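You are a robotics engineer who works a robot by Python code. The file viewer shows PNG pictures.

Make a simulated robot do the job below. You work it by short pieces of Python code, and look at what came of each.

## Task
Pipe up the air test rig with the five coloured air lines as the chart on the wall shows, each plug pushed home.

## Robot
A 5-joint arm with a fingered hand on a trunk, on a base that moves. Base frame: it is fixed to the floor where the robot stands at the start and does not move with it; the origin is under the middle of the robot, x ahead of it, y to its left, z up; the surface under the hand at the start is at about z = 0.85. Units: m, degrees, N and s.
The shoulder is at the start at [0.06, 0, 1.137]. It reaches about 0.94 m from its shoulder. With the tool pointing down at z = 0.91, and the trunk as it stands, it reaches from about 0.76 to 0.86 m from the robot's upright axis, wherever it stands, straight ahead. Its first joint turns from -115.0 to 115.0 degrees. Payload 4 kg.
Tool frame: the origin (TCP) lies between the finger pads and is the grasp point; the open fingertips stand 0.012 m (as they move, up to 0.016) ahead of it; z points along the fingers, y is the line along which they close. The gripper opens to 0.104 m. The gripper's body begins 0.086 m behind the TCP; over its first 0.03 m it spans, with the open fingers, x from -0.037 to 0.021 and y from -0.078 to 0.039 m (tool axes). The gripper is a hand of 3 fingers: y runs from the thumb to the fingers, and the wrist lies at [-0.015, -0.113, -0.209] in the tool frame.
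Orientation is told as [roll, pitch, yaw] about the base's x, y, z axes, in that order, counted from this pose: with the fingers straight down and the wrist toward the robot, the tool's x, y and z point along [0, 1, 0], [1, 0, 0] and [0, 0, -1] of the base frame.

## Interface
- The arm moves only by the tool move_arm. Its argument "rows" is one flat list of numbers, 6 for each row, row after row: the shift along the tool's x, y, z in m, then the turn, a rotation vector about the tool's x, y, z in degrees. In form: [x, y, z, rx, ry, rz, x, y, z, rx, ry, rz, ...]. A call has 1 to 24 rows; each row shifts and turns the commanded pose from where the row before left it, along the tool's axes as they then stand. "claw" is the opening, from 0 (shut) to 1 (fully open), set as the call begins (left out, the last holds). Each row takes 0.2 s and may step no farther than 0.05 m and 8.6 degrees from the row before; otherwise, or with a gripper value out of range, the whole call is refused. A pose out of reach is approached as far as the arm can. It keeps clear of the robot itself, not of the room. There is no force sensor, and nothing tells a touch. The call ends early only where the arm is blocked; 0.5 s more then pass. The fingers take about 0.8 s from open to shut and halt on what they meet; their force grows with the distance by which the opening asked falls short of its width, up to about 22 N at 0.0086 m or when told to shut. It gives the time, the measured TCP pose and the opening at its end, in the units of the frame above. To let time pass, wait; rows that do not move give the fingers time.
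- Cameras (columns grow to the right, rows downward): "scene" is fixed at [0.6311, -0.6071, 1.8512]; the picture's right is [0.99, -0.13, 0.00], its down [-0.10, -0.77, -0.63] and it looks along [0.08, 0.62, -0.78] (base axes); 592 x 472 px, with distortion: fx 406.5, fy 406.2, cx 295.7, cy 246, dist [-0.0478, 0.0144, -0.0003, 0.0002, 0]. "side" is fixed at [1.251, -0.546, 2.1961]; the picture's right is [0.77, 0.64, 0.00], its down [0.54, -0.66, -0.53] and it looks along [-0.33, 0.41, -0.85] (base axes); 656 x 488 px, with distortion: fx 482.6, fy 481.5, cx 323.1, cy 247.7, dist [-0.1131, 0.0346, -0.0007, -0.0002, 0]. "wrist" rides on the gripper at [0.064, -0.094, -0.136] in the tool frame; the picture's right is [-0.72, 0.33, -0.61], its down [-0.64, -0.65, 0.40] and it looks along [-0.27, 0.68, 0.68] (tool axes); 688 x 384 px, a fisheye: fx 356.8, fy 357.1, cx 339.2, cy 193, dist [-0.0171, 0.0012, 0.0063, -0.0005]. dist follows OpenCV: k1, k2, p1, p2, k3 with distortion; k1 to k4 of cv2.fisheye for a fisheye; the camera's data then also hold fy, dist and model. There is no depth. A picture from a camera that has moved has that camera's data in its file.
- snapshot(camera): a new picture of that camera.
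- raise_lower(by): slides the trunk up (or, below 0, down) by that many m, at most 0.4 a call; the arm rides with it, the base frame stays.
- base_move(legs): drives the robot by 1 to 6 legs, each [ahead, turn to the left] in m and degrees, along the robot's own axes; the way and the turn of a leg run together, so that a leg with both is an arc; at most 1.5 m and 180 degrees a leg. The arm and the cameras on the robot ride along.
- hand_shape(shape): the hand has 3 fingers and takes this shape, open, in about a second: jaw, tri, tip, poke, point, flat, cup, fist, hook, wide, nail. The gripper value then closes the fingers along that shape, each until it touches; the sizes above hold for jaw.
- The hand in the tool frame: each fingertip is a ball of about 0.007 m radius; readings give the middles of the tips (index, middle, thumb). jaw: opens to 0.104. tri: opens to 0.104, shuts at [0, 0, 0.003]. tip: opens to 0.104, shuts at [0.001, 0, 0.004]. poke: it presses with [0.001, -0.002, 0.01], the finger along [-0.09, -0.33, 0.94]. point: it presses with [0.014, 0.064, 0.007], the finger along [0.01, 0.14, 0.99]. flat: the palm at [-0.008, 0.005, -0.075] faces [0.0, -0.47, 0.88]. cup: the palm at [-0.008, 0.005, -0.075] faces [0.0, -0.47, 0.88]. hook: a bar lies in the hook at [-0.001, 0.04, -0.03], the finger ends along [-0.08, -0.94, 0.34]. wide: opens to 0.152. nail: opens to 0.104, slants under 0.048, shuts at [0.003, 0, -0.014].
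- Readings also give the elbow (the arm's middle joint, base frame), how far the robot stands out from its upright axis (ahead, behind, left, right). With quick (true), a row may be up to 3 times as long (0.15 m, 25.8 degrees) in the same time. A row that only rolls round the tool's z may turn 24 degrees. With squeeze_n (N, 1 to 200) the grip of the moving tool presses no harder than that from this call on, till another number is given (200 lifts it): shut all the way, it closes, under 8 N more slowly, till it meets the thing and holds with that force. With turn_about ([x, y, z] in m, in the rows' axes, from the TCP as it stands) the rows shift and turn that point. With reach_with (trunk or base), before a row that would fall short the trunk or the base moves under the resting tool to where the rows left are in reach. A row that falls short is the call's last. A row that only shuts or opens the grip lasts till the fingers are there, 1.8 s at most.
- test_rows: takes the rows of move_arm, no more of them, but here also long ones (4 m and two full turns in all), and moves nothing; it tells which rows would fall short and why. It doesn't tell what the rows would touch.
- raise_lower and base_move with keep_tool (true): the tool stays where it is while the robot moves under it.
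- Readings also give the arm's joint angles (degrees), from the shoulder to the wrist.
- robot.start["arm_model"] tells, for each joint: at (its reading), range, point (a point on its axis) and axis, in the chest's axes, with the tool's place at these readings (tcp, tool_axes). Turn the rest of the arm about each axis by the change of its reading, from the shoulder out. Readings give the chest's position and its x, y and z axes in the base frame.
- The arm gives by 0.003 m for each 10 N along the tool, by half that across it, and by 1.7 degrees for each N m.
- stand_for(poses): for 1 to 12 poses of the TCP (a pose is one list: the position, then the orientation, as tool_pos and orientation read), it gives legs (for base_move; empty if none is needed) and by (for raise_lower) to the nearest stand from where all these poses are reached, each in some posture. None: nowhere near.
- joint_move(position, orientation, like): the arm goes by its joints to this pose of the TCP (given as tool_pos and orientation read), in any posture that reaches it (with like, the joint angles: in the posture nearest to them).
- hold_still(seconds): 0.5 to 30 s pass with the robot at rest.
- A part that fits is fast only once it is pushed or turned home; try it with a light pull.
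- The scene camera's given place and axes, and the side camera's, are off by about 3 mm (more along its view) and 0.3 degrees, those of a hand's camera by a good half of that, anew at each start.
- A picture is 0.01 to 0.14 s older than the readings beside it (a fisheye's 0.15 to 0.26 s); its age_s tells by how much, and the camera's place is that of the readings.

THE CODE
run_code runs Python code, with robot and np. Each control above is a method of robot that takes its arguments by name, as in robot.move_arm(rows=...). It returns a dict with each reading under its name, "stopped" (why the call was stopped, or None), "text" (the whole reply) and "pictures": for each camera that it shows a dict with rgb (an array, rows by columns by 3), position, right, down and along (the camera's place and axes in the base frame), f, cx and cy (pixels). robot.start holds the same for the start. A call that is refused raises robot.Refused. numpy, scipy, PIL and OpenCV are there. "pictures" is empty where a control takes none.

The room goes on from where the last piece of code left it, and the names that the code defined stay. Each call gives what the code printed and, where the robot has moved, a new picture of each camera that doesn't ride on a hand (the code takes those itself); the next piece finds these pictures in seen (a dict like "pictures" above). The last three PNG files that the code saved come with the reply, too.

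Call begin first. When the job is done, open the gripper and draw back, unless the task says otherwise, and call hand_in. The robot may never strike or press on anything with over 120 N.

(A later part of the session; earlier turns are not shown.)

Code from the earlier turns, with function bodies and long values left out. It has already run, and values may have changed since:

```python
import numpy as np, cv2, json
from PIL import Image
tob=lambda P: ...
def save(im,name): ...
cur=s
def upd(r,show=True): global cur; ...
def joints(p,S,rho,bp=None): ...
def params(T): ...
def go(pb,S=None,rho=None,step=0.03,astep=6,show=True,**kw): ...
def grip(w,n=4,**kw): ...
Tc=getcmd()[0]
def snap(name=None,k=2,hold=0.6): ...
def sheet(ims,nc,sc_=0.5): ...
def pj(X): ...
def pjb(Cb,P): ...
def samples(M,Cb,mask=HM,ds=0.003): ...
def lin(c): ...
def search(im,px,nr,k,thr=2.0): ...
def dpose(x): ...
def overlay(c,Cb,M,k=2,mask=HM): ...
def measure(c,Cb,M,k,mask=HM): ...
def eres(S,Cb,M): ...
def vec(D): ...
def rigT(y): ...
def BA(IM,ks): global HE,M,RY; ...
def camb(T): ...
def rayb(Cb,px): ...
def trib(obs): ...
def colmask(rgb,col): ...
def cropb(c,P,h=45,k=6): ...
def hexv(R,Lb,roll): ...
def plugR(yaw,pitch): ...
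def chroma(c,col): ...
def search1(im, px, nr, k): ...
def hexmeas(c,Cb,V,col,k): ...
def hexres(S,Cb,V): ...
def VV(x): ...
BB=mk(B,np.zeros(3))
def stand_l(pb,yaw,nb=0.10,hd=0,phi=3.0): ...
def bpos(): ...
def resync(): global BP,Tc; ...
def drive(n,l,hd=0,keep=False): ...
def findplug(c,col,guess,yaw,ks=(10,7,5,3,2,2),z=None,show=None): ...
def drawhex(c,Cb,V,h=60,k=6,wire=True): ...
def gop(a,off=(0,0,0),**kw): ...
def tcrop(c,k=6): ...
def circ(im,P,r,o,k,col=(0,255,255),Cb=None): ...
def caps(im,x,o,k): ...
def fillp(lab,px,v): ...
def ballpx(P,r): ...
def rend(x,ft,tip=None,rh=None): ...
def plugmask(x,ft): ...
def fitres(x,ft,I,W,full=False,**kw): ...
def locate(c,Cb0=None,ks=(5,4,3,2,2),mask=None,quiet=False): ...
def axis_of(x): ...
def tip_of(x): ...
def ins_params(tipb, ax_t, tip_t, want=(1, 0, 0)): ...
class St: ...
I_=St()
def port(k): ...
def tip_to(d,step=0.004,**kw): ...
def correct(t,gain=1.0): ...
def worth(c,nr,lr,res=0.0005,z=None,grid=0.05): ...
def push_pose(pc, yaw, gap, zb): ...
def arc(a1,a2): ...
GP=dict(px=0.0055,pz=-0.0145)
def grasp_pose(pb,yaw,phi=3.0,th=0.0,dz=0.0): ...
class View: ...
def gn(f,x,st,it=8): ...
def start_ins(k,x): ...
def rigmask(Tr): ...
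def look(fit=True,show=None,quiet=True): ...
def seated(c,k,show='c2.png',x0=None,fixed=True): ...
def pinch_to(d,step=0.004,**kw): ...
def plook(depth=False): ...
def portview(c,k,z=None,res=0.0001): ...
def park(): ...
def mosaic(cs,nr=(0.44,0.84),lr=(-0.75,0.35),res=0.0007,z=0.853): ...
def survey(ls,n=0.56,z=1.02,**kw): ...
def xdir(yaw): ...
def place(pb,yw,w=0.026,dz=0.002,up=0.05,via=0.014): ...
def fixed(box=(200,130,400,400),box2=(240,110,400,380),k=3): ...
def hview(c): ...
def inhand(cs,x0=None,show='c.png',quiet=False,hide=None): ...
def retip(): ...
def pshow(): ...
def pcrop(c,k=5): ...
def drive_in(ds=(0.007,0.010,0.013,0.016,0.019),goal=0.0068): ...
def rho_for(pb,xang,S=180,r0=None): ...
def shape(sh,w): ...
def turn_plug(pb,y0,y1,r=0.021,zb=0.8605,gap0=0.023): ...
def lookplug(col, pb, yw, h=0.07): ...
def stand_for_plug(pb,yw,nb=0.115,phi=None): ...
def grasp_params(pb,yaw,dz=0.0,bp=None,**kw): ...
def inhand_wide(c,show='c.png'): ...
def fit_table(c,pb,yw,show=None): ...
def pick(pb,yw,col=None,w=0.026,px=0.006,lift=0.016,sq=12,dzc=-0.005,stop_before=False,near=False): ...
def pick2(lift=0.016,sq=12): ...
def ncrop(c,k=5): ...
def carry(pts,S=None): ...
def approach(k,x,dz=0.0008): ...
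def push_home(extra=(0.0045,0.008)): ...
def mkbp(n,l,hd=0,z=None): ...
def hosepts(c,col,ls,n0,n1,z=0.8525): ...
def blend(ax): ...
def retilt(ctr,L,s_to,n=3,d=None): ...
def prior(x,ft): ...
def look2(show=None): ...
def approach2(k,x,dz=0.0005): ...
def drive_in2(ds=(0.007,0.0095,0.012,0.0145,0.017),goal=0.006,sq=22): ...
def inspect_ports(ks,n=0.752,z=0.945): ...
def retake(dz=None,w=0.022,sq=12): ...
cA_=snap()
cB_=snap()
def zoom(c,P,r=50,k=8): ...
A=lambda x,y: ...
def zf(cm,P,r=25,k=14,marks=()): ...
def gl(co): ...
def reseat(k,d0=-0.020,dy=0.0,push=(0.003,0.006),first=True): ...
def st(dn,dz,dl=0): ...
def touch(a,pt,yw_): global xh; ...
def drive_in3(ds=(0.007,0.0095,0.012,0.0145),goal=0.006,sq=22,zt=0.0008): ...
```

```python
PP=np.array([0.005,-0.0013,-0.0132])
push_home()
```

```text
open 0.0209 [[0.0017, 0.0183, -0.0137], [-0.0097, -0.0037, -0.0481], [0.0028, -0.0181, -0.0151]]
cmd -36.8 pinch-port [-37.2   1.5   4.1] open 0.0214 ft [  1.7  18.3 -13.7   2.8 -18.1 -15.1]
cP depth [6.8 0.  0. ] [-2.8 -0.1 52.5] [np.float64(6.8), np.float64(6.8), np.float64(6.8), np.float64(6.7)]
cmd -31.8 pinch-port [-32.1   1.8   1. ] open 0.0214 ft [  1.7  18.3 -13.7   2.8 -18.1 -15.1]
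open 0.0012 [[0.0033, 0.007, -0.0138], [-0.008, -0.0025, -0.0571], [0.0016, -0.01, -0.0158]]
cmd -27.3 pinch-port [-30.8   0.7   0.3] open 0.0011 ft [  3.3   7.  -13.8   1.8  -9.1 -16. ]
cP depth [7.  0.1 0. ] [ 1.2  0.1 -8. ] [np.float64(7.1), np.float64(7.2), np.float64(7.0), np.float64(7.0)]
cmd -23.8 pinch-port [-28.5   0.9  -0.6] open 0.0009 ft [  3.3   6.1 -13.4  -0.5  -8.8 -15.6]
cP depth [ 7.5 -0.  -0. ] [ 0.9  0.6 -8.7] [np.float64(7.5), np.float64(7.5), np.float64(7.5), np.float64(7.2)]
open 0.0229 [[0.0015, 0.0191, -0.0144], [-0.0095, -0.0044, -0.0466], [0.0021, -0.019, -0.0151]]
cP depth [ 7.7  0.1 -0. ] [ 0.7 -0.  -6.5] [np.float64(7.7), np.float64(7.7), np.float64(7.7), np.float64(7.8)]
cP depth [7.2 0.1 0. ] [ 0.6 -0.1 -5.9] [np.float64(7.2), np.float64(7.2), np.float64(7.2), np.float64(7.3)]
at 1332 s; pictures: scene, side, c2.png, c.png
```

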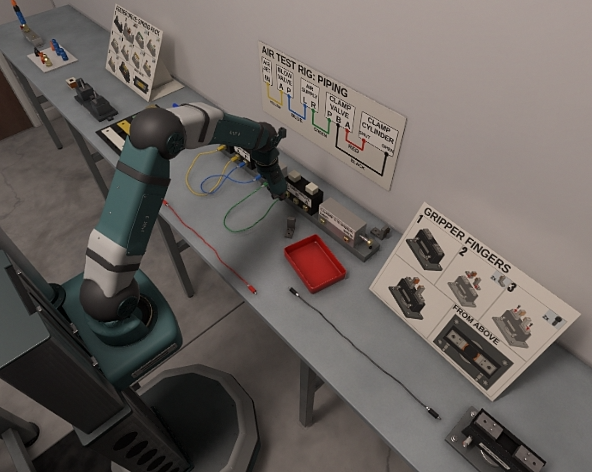

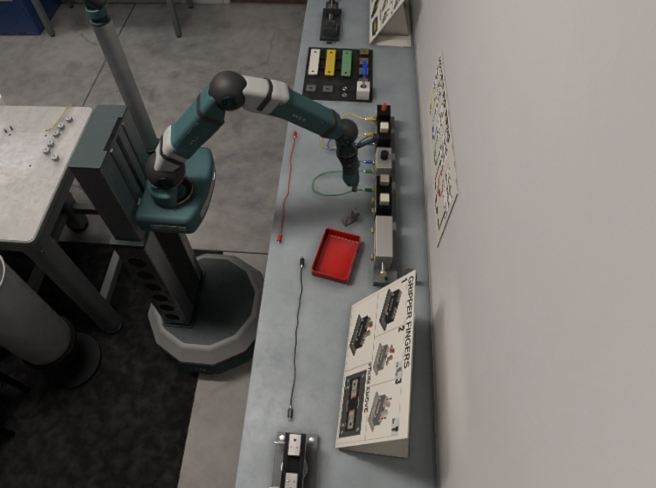

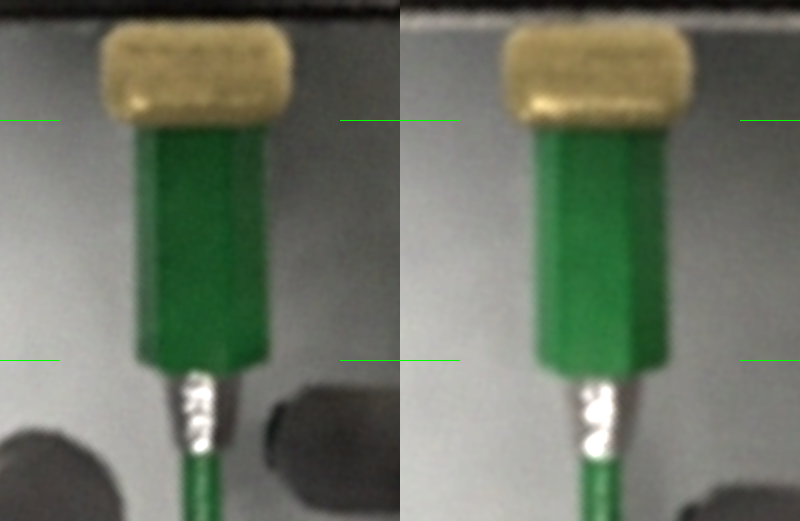

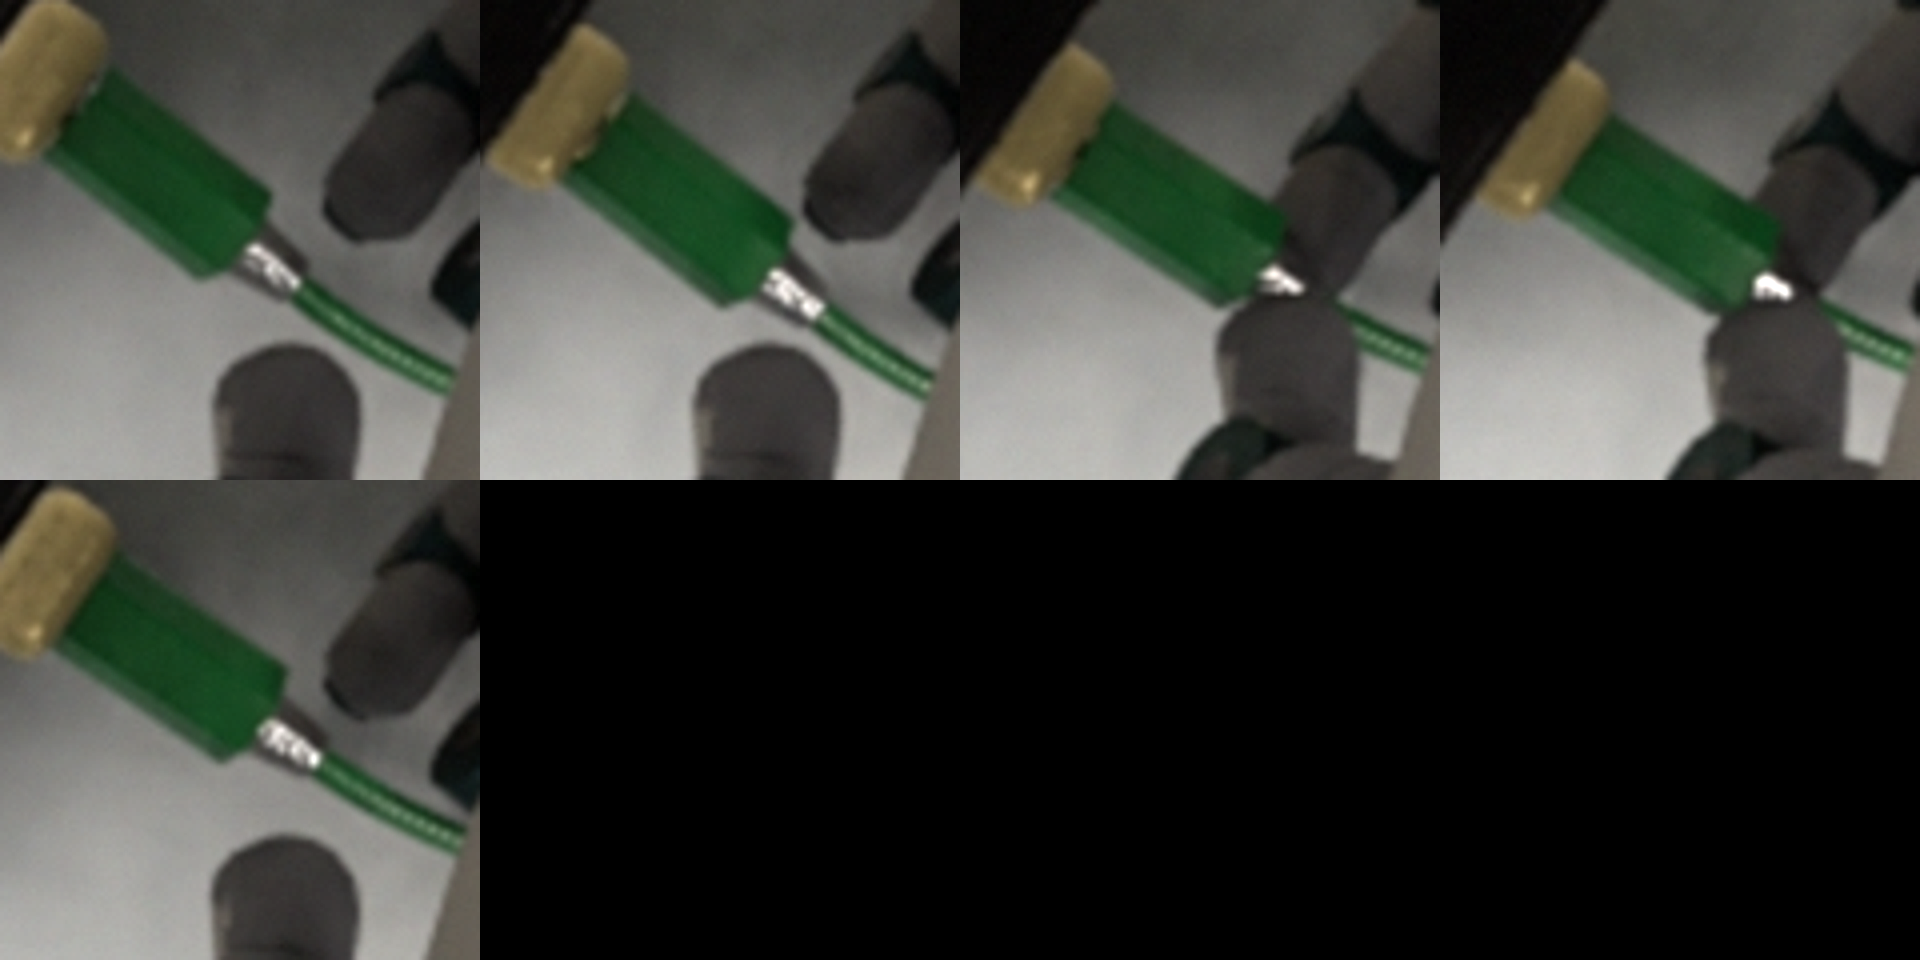

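```python
p=[0.70,-0.27,0.99]; go([0.71,-0.16,1.0],show=False); go(p,176,rho_for(p,0,176,params(Tc)[2]),show=False); c1_=snap(); locate(c1_,quiet=True)
p=[0.66,-0.40,0.99]; go(p,170,rho_for(p,0,170,params(Tc)[2]),show=False); c2_=snap(); locate(c2_,quiet=True)
save(np.hstack([zoom(c1_,[0.765,-0.31,0.875]),zoom(c2_,[0.765,-0.31,0.875])]),'c.png')
save(np.hstack([zoom(c1_,[0.73,-0.46,0.875]),zoom(c2_,[0.73,-0.46,0.875])]),'c2.png')
Af=lambda x,y:(194+x/8-0.5,133+y/8-0.5); Bf=lambda x,y:(308+(x-800)/8-0.5,38+y/8-0.5)
print(trib([(cA_['Cb'],np.array(Af(203,233))),(cB_['Cb'],np.array(Bf(1056,230)))]))
```

```text
(array([ 0.7586, -0.2196,  0.8826]), [0.3, 0.2])
at 1338 s; pictures: scene, side, c.png, c2.png
```

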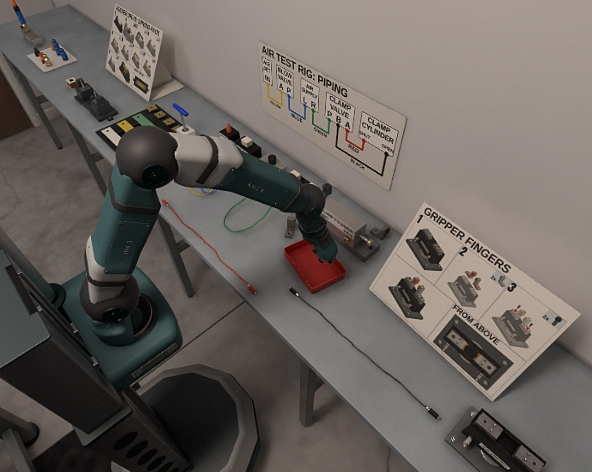

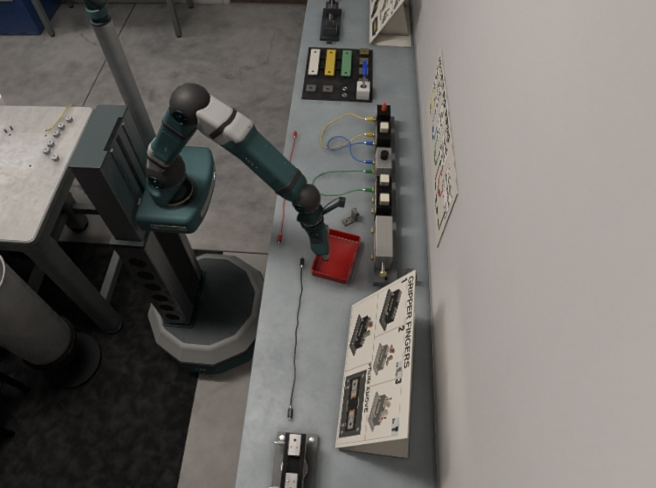

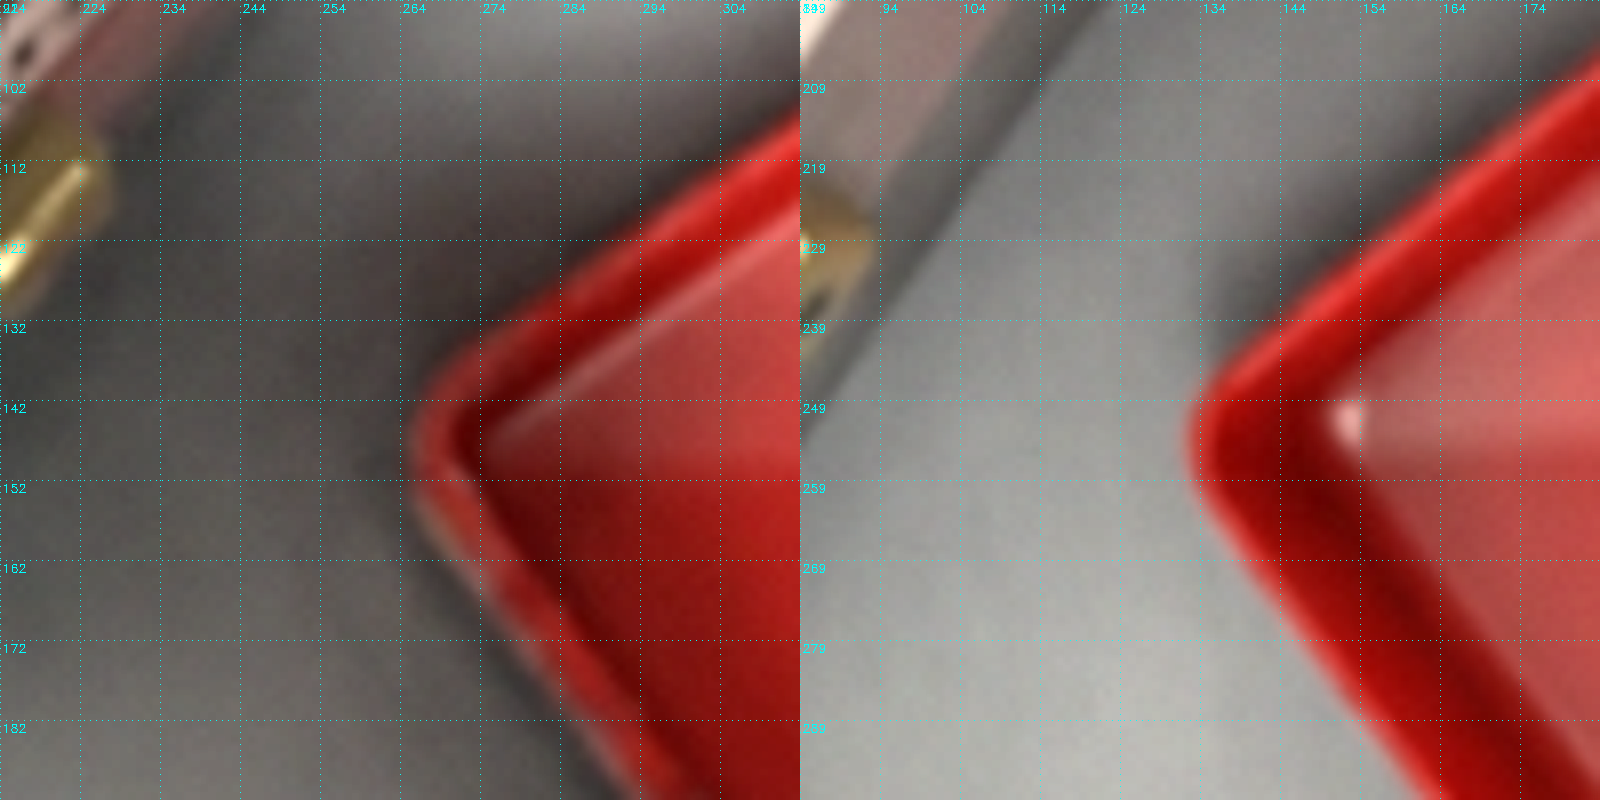

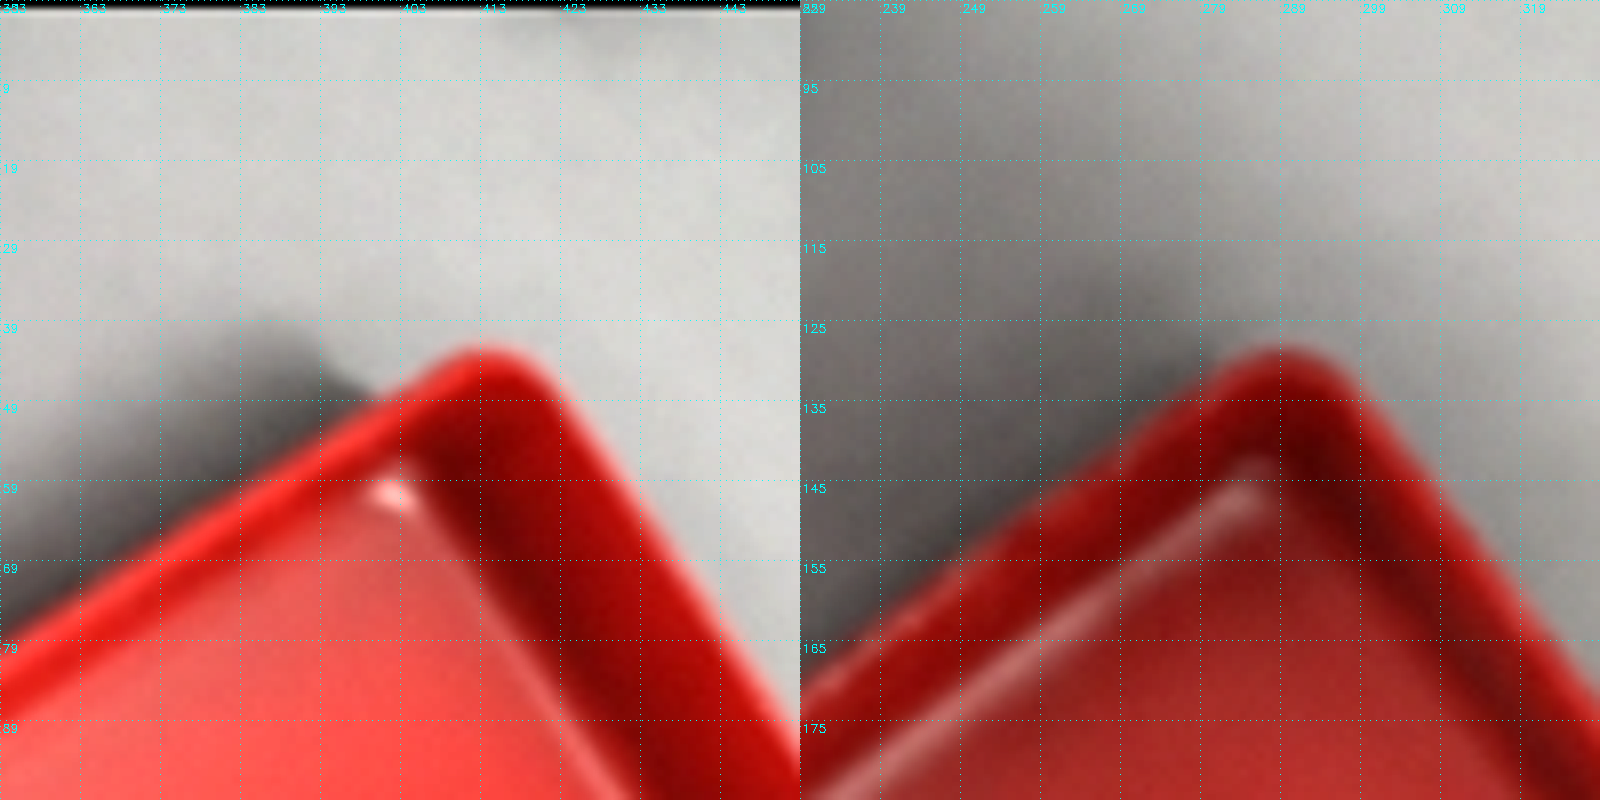

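```python
print(trib([(c1_['Cb'],np.array([214+422/8-.5,92+445/8-.5])),(c2_['Cb'],np.array([84+(1196-800)/8-.5,199+435/8-.5]))]))
print(trib([(c1_['Cb'],np.array([353+492/8-.5,-1+355/8-.5])),(c2_['Cb'],np.array([229+(1287-800)/8-.5,85+355/8-.5]))]))
park(); drive(0.115,-0.49); print(bpos())
GP['px']=0.003
for yy in (115,120,125):
    a,phi=grasp_params(np.array([0.7417,-0.216]),yy,dz=0.037); print(yy,phi,a[1:],joints(*a))
```

```text
(array([ 0.7623, -0.3079,  0.8803]), [1.5, 1.4])
(array([ 0.7267, -0.4677,  0.8825]), [0.0, 0.0])
t 1352.4 tcp(b) [ 0.5737 -0.4788  1.1199] ori [0.1, 22.1, 34.8] q [  1.6  -3.3 119.1  49.2   0. ] open 0.0227 base(b) [ 0.1335 -0.4949] 1.3 chz 1.1381  
[ 0.1335 -0.4949  1.3   ]
115 0.11723573935043874 (np.float64(142.99984083335397), np.float64(0.19480313171712374)) (array([-23.8556,  44.3059, 100.0095,  -1.3156,   0.1948]), np.float64(0.5030151378344019))
120 -3.460309565316387 (np.float64(142.8616001017239), np.float64(-5.737534592535785)) (array([-24.1206,  44.3208,  99.792 ,  -1.2513,  -5.7375]), np.float64(0.503931994212852))
125 -7.087507866360445 (np.float64(142.42286087419293), np.float64(-11.673092344835316)) (array([-24.401 ,  44.2875,  99.8602,  -1.7248, -11.6731]), np.float64(0.5036448051805629))
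at 1352 s; pictures: scene, side
```

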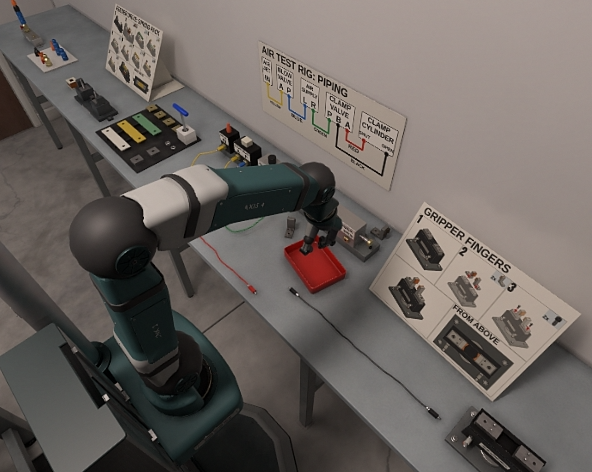

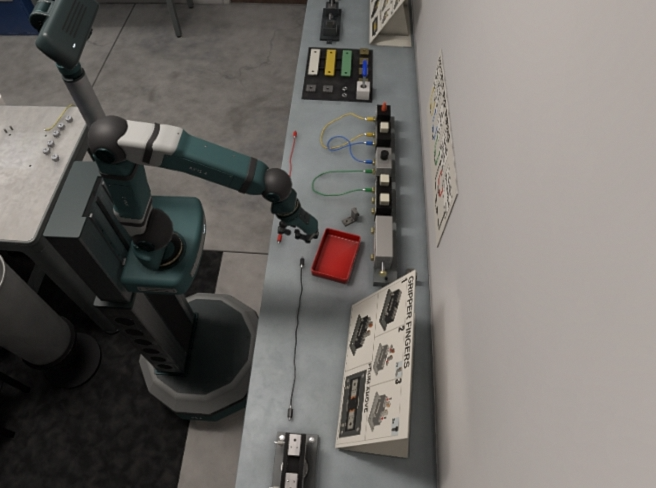

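```python
BR0=np.array([0.7417,-0.216]); ab,phi=grasp_params(BR0,123,dz=0.033)
grip(0.022,squeeze_n=200)
go([0.62,-0.32,1.03],150,0,show=False)
gop(ab,[-0.01,-0.006,0.06],show=False); gop(ab,[0,0,0.02],step=0.01,show=False); c=snap('w.png'); Tr=locate(c,quiet=False)
print('tips',(Tr@np.c_[c['ft'],np.ones(3)].T)[:3,[0,2]].T, tob(Tc[:3,3])-Tr[:3,3])
im=c['rgb'].copy(); im=np.array(Image.fromarray(im).resize((1376,768),Image.LANCZOS))
for q in ([0.753,-0.2222,0.8995],[0.7437,-0.229,0.8995],[0.7303,-0.2096,0.8995],[0.7397,-0.2031,0.8995]):
    u=pjb(c['Cb'],np.array(q)); cv2.circle(im,(int(u[0]*2+1),int(u[1]*2+1)),3,(0,255,255),-1)
save(im,'w.png')
```

```text
open 0.0227 [[0.0015, 0.0191, -0.0144], [-0.0095, -0.0044, -0.0466], [0.0021, -0.019, -0.0151]]
loc n 187 med 0.1 vs reading [-0.0353  0.3806 -0.654 ] [-0.03 -0.04 -0.11]
tips [[ 0.7594 -0.2082  0.9105]
 [ 0.727  -0.2282  0.9112]] [-0.0007  0.0012  0.0015]
at 1359 s; pictures: scene, side, w.png
```

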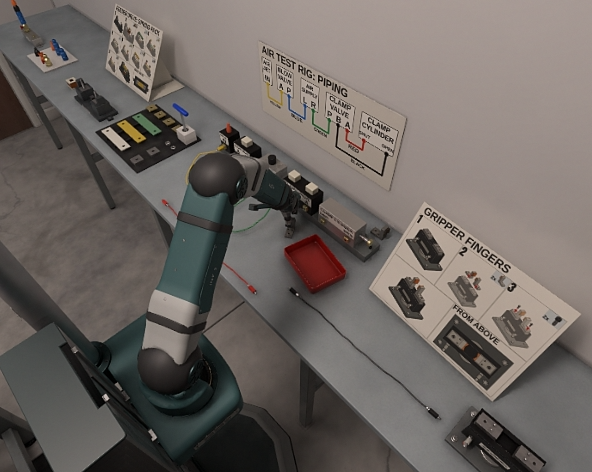

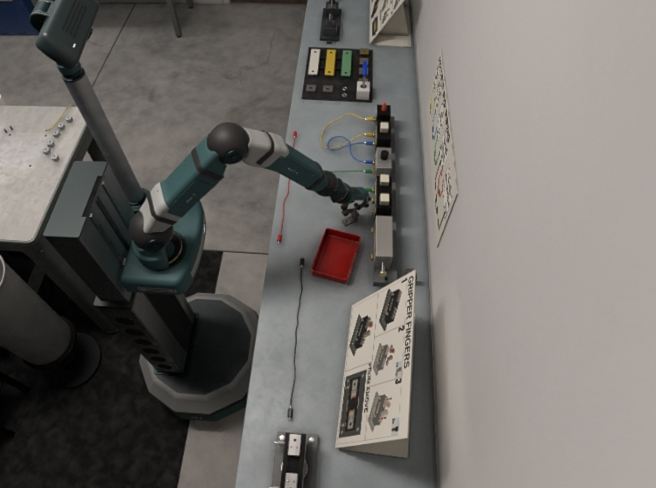

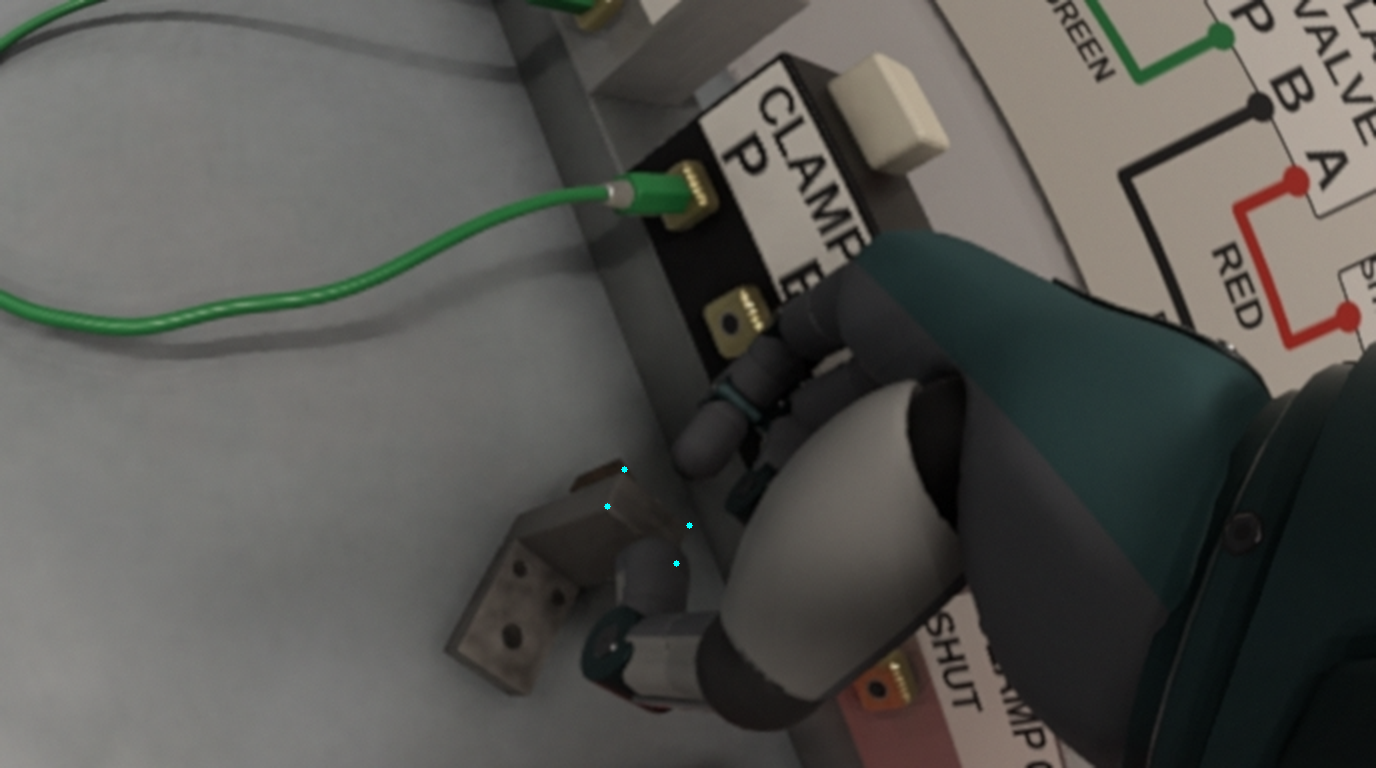

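```python
ob=np.array([-0.001,0.0015,0.003])
gop(ab,ob,step=0.004,show=False); c=snap(); Tr=locate(c,quiet=True); print('tips',(Tr@np.c_[c['ft'],np.ones(3)].T)[:3,[0,2]].T); ps=[c]
grip(0.0,n=6,squeeze_n=8); ps.append(snap())
if cur['opening']>0.006:
    BR1=BR0+0.034*np.array([np.cos(np.radians(215)),np.sin(np.radians(215))]); ab1,phi=grasp_params(BR1,123,dz=0.033)
    gop(ab1,ob+[0,0,0.0005],step=0.003,show=False); ps.append(snap()); print(cur['opening'])
    grip(0.022,squeeze_n=200); gop(ab1,ob+[0,0,0.03],step=0.006,show=False); c=snap('w.png'); locate(c,quiet=True); cBR=c
save(sheet([ncrop(c) for c in ps],3,1.0),'c.png')
```

```text
tips [[ 0.758  -0.2069  0.8955]
 [ 0.7256 -0.2269  0.8963]]
open 0.0093 [[0.0031, 0.0111, -0.0131], [-0.0092, -0.0031, -0.0581], [0.0028, -0.0143, -0.0153]]
0.0092
open 0.0226 [[0.0023, 0.0187, -0.014], [-0.0087, -0.0037, -0.0483], [0.0026, -0.0201, -0.0153]]
at 1371 s; pictures: scene, side, w.png, c.png
```

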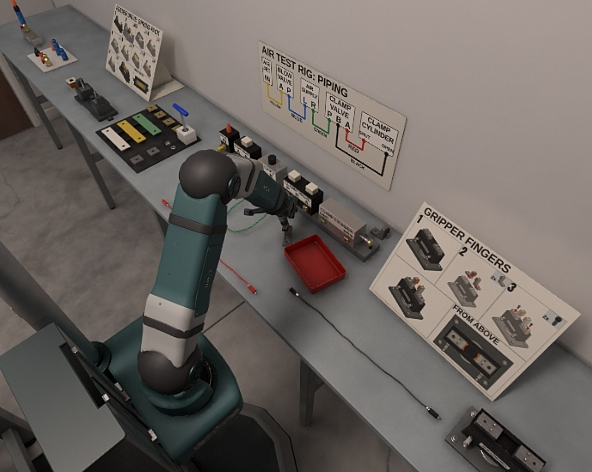

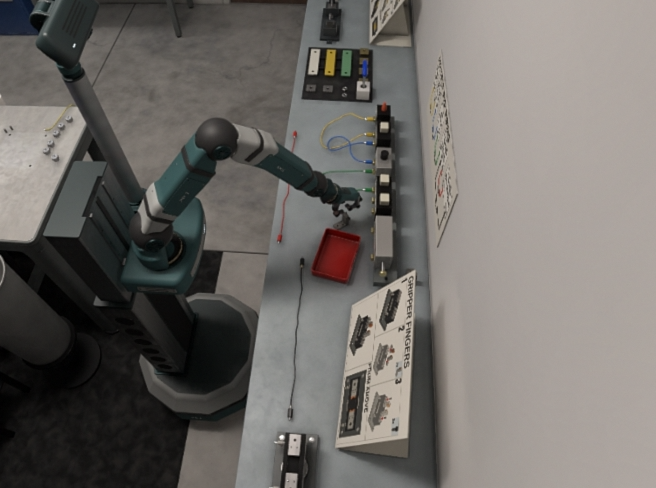

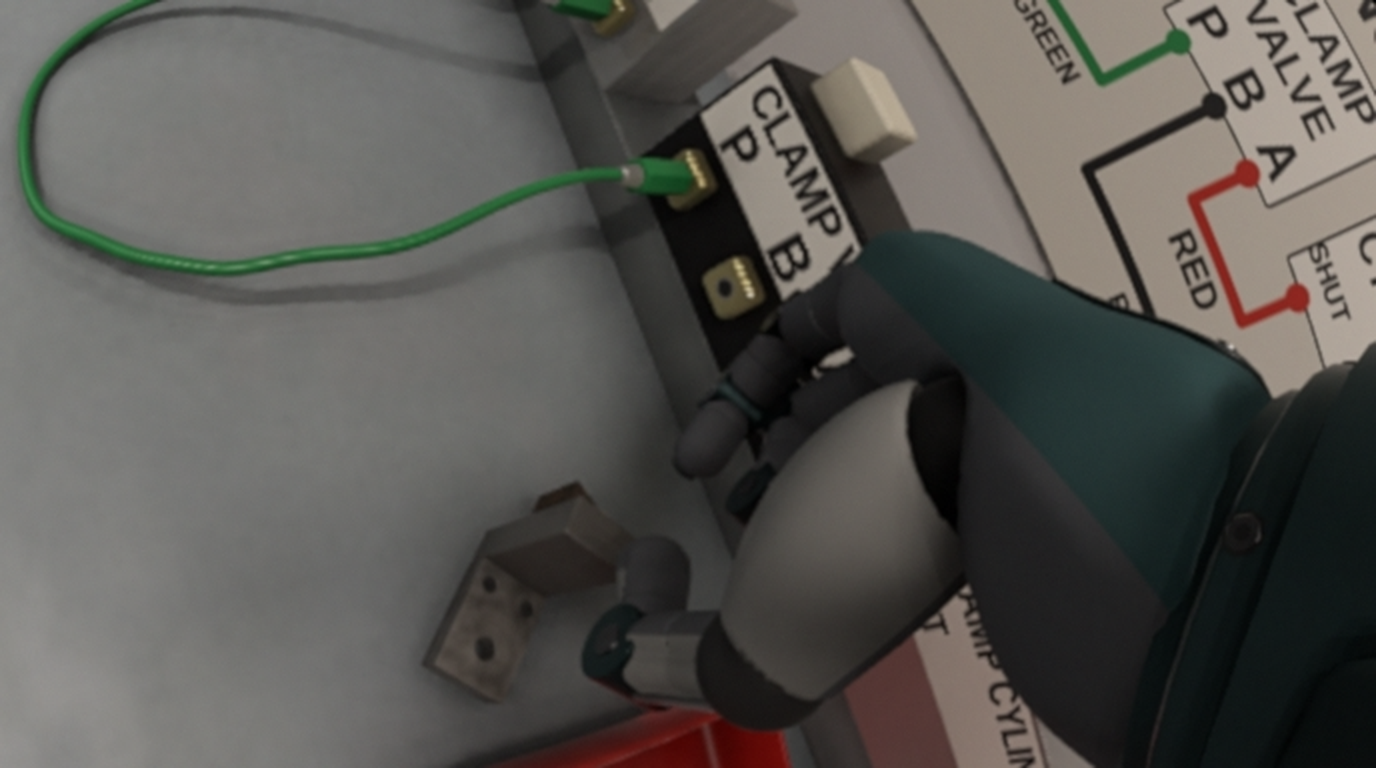

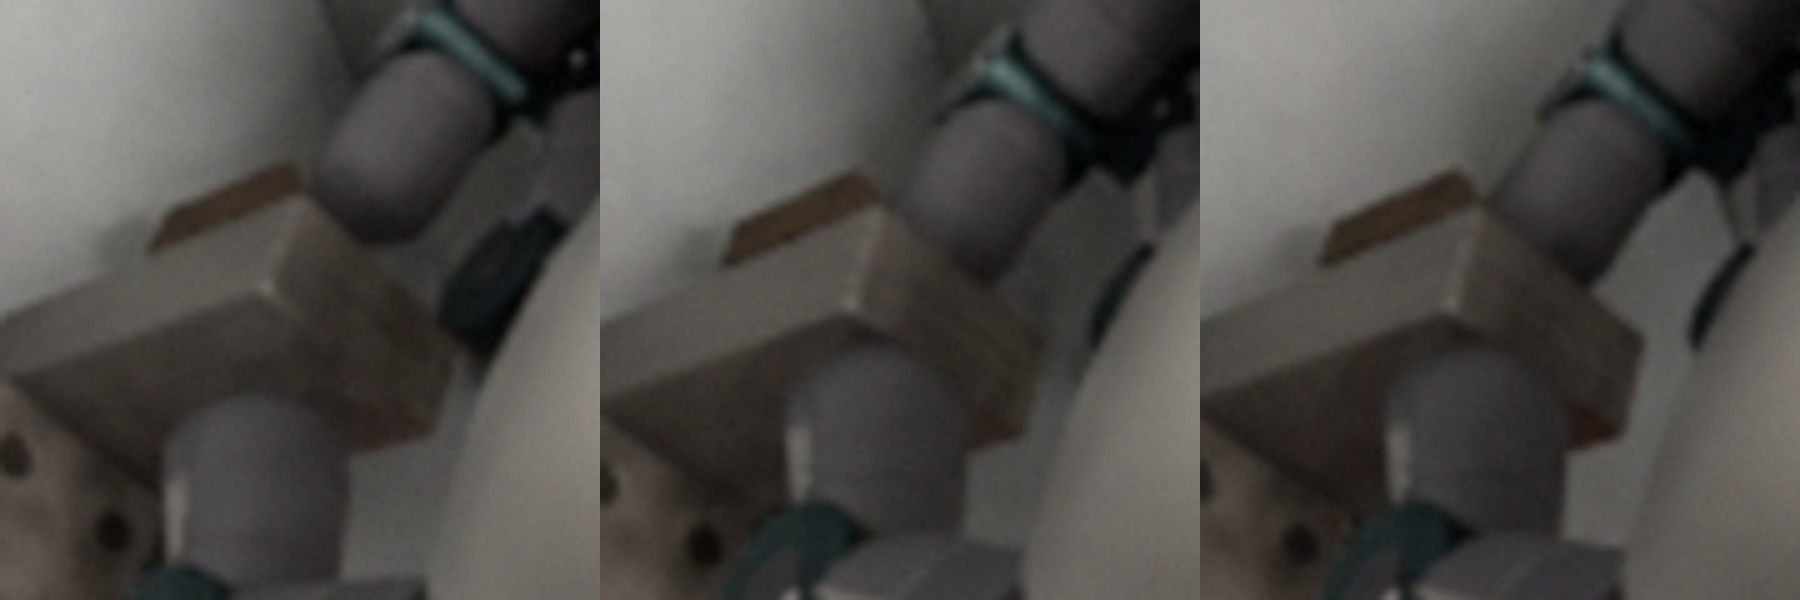

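```python
def onplane(c,px,z):
    d=rayb(c['Cb'],np.array(px,float)); o=c['Cb'][:3,3]; return o+d*(z-o[2])/d[2]
h1=onplane(cBR,(485/2-.25,650/2-.25),0.8603); h2_=onplane(cBR,(489/2-.25,584/2-.25),0.861); print(h1,h1[:2]-[0.7167,-0.2328],np.linalg.norm(h1[:2]-[0.7167,-0.2328]),h2_[:2]-[0.727,-0.217])
gop(ab1,[-0.03,-0.02,0.09],show=False); park()
upd(robot.base_move(legs=[[-0.035,0]])); resync()
cs=survey([-0.36,-0.50,-0.66,-0.82],n=0.53,z=1.0,lr=(-0.98,-0.25),nr=(0.45,0.78),res=0.0005)
```

```text
[ 0.687  -0.2537  0.8603] [-0.0297 -0.0209] 0.03628532480548138 [-0.0308 -0.02  ]
t 1377.3 tcp(b) [ 0.5229 -0.4945  1.1215] ori [-0.1, 22.0, 32.7] q [  3.9  -6.1 121.9  49.1  -0.3] open 0.0226 base(b) [ 0.0977 -0.4911] 0.8 chz 1.1379
at 1390 s; pictures: scene, side, m.png
```

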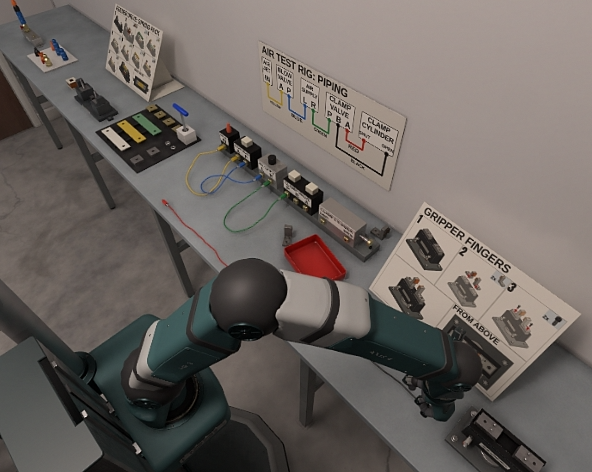

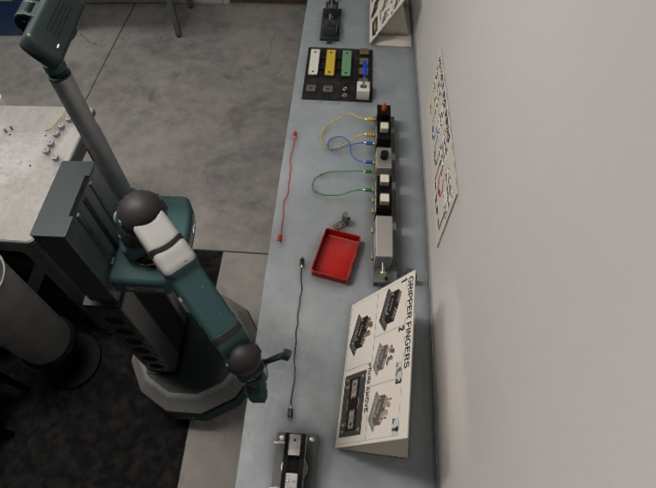

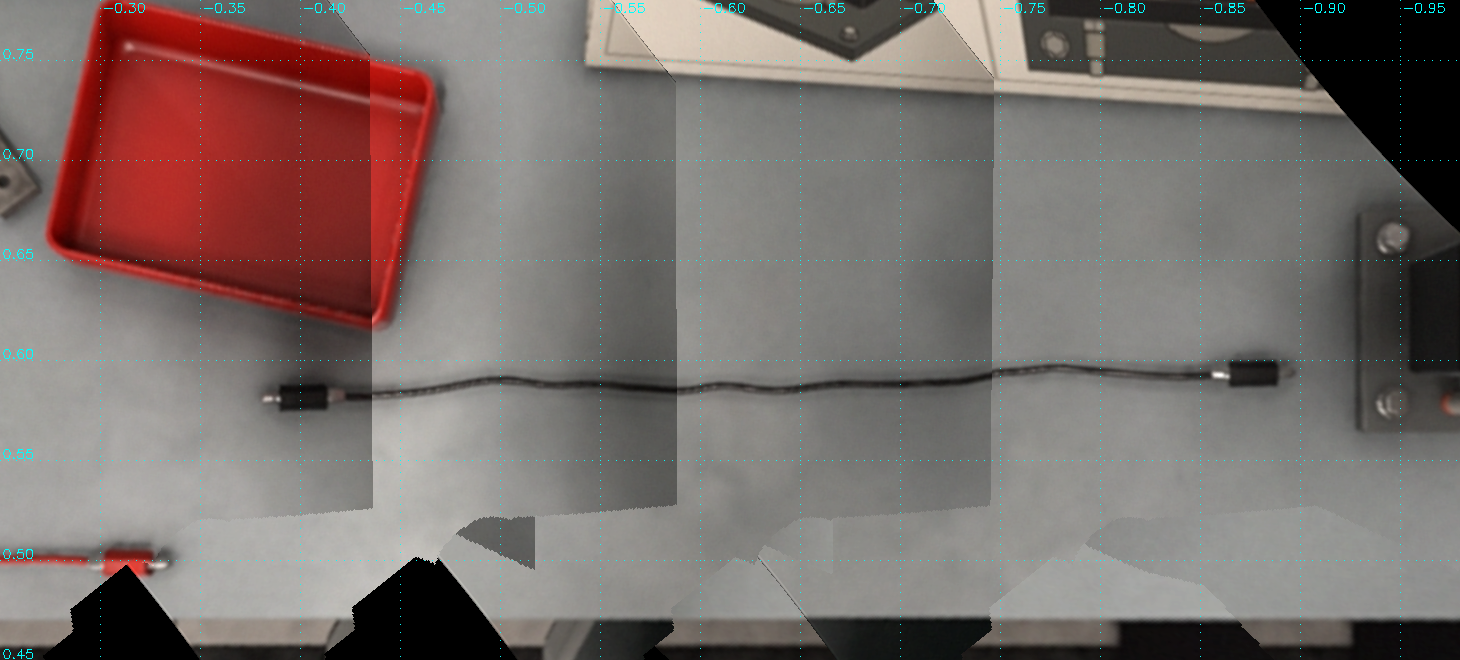

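```python
go([0.56,-0.52,1.0],160,10,show=False); grip(0.014,squeeze_n=200)
GP['px']=0.0025; ah,phi=grasp_params(np.array([0.5895,-0.495]),92); print(phi,joints(*ah))
gop(ah,[0,0,0.04],show=False); gop(ah,[0,0,0.009],step=0.008,show=False); c=snap(); offh=tob(Tc[:3,3]-c['Tm'][:3,3]); offh[2]=0; print(offh); ps=[c]
gop(ah,offh+[0,0,-0.004],step=0.004,show=False); c=snap(); ps.append(c); print('ball',(BB@c['Tm']@np.c_[c['ft'],np.ones(3)].T)[:3,[0,2]].T)
grip(0.0,n=5,squeeze_n=4)
gop(ah,offh+[0,0,0.004],step=0.003,show=False); ps.append(snap()); print(cur['opening'],cur['fingertips'])
save(sheet([ncrop(c) for c in ps],3,1.0),'c.png')
```

```text
open 0.0146 [[0.0029, 0.0152, -0.014], [-0.0092, -0.0041, -0.0468], [0.0022, -0.0144, -0.0148]]
-3.476663379741258 (array([  3.4009,  34.5045, 135.8657, -27.5099,  -5.7645]), np.float64(0.32975999678719775))
[0.0008 0.0004 0.    ]
ball [[ 0.6041 -0.4941  0.8581]
 [ 0.5754 -0.4964  0.8587]]
open 0.0 [[0.0029, 0.005, -0.0127], [-0.0095, -0.0045, -0.0558], [0.0026, -0.0091, -0.0146]]
0.0 [[0.0037, 0.0038, -0.0134], [-0.0096, -0.0037, -0.0549], [0.0026, -0.0091, -0.0146]]
at 1404 s; pictures: scene, side, c.png
```

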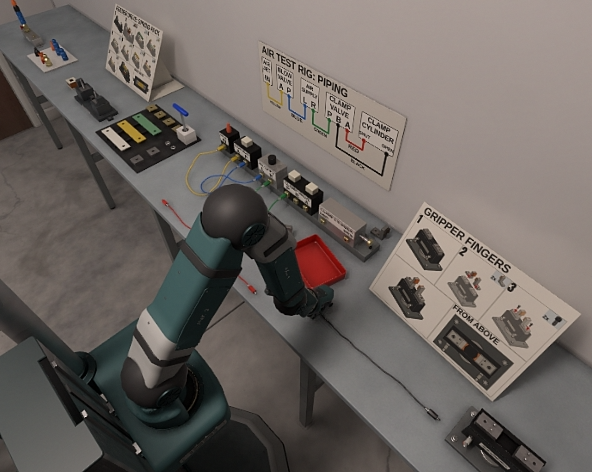

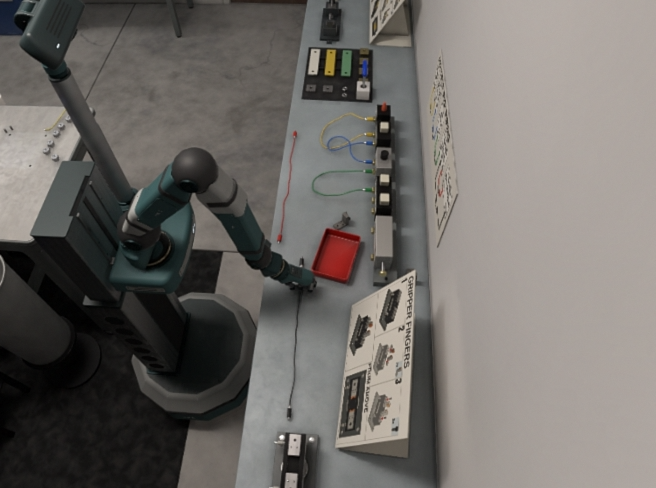

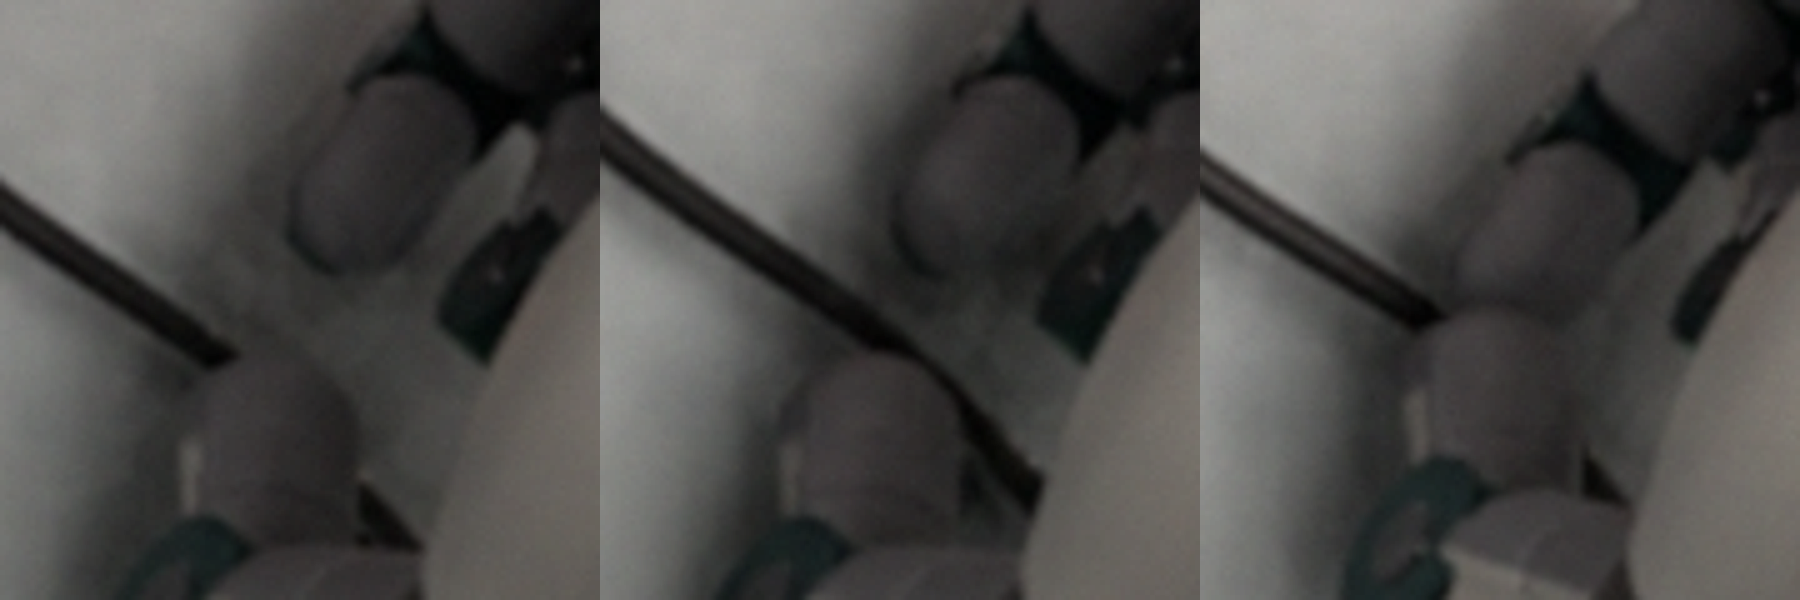

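```python
ah2,phi=grasp_params(np.array([0.565,-0.478]),97); print(phi,joints(*ah2))
gop(ah2,offh+[0,0,0.004],step=0.004,astep=1.5,show=False); c=snap('w.png')
save(mosaic([c],nr=(0.48,0.68),lr=(-0.55,-0.28),res=0.0003,z=0.8565),'m.png')
```

```text
-5.417581167082729 (array([  0.9415,  33.2433, 140.2096, -30.7912,  -8.9553]), np.float64(0.30623558492668))
at 1407 s; pictures: scene, side, w.png, m.png
```

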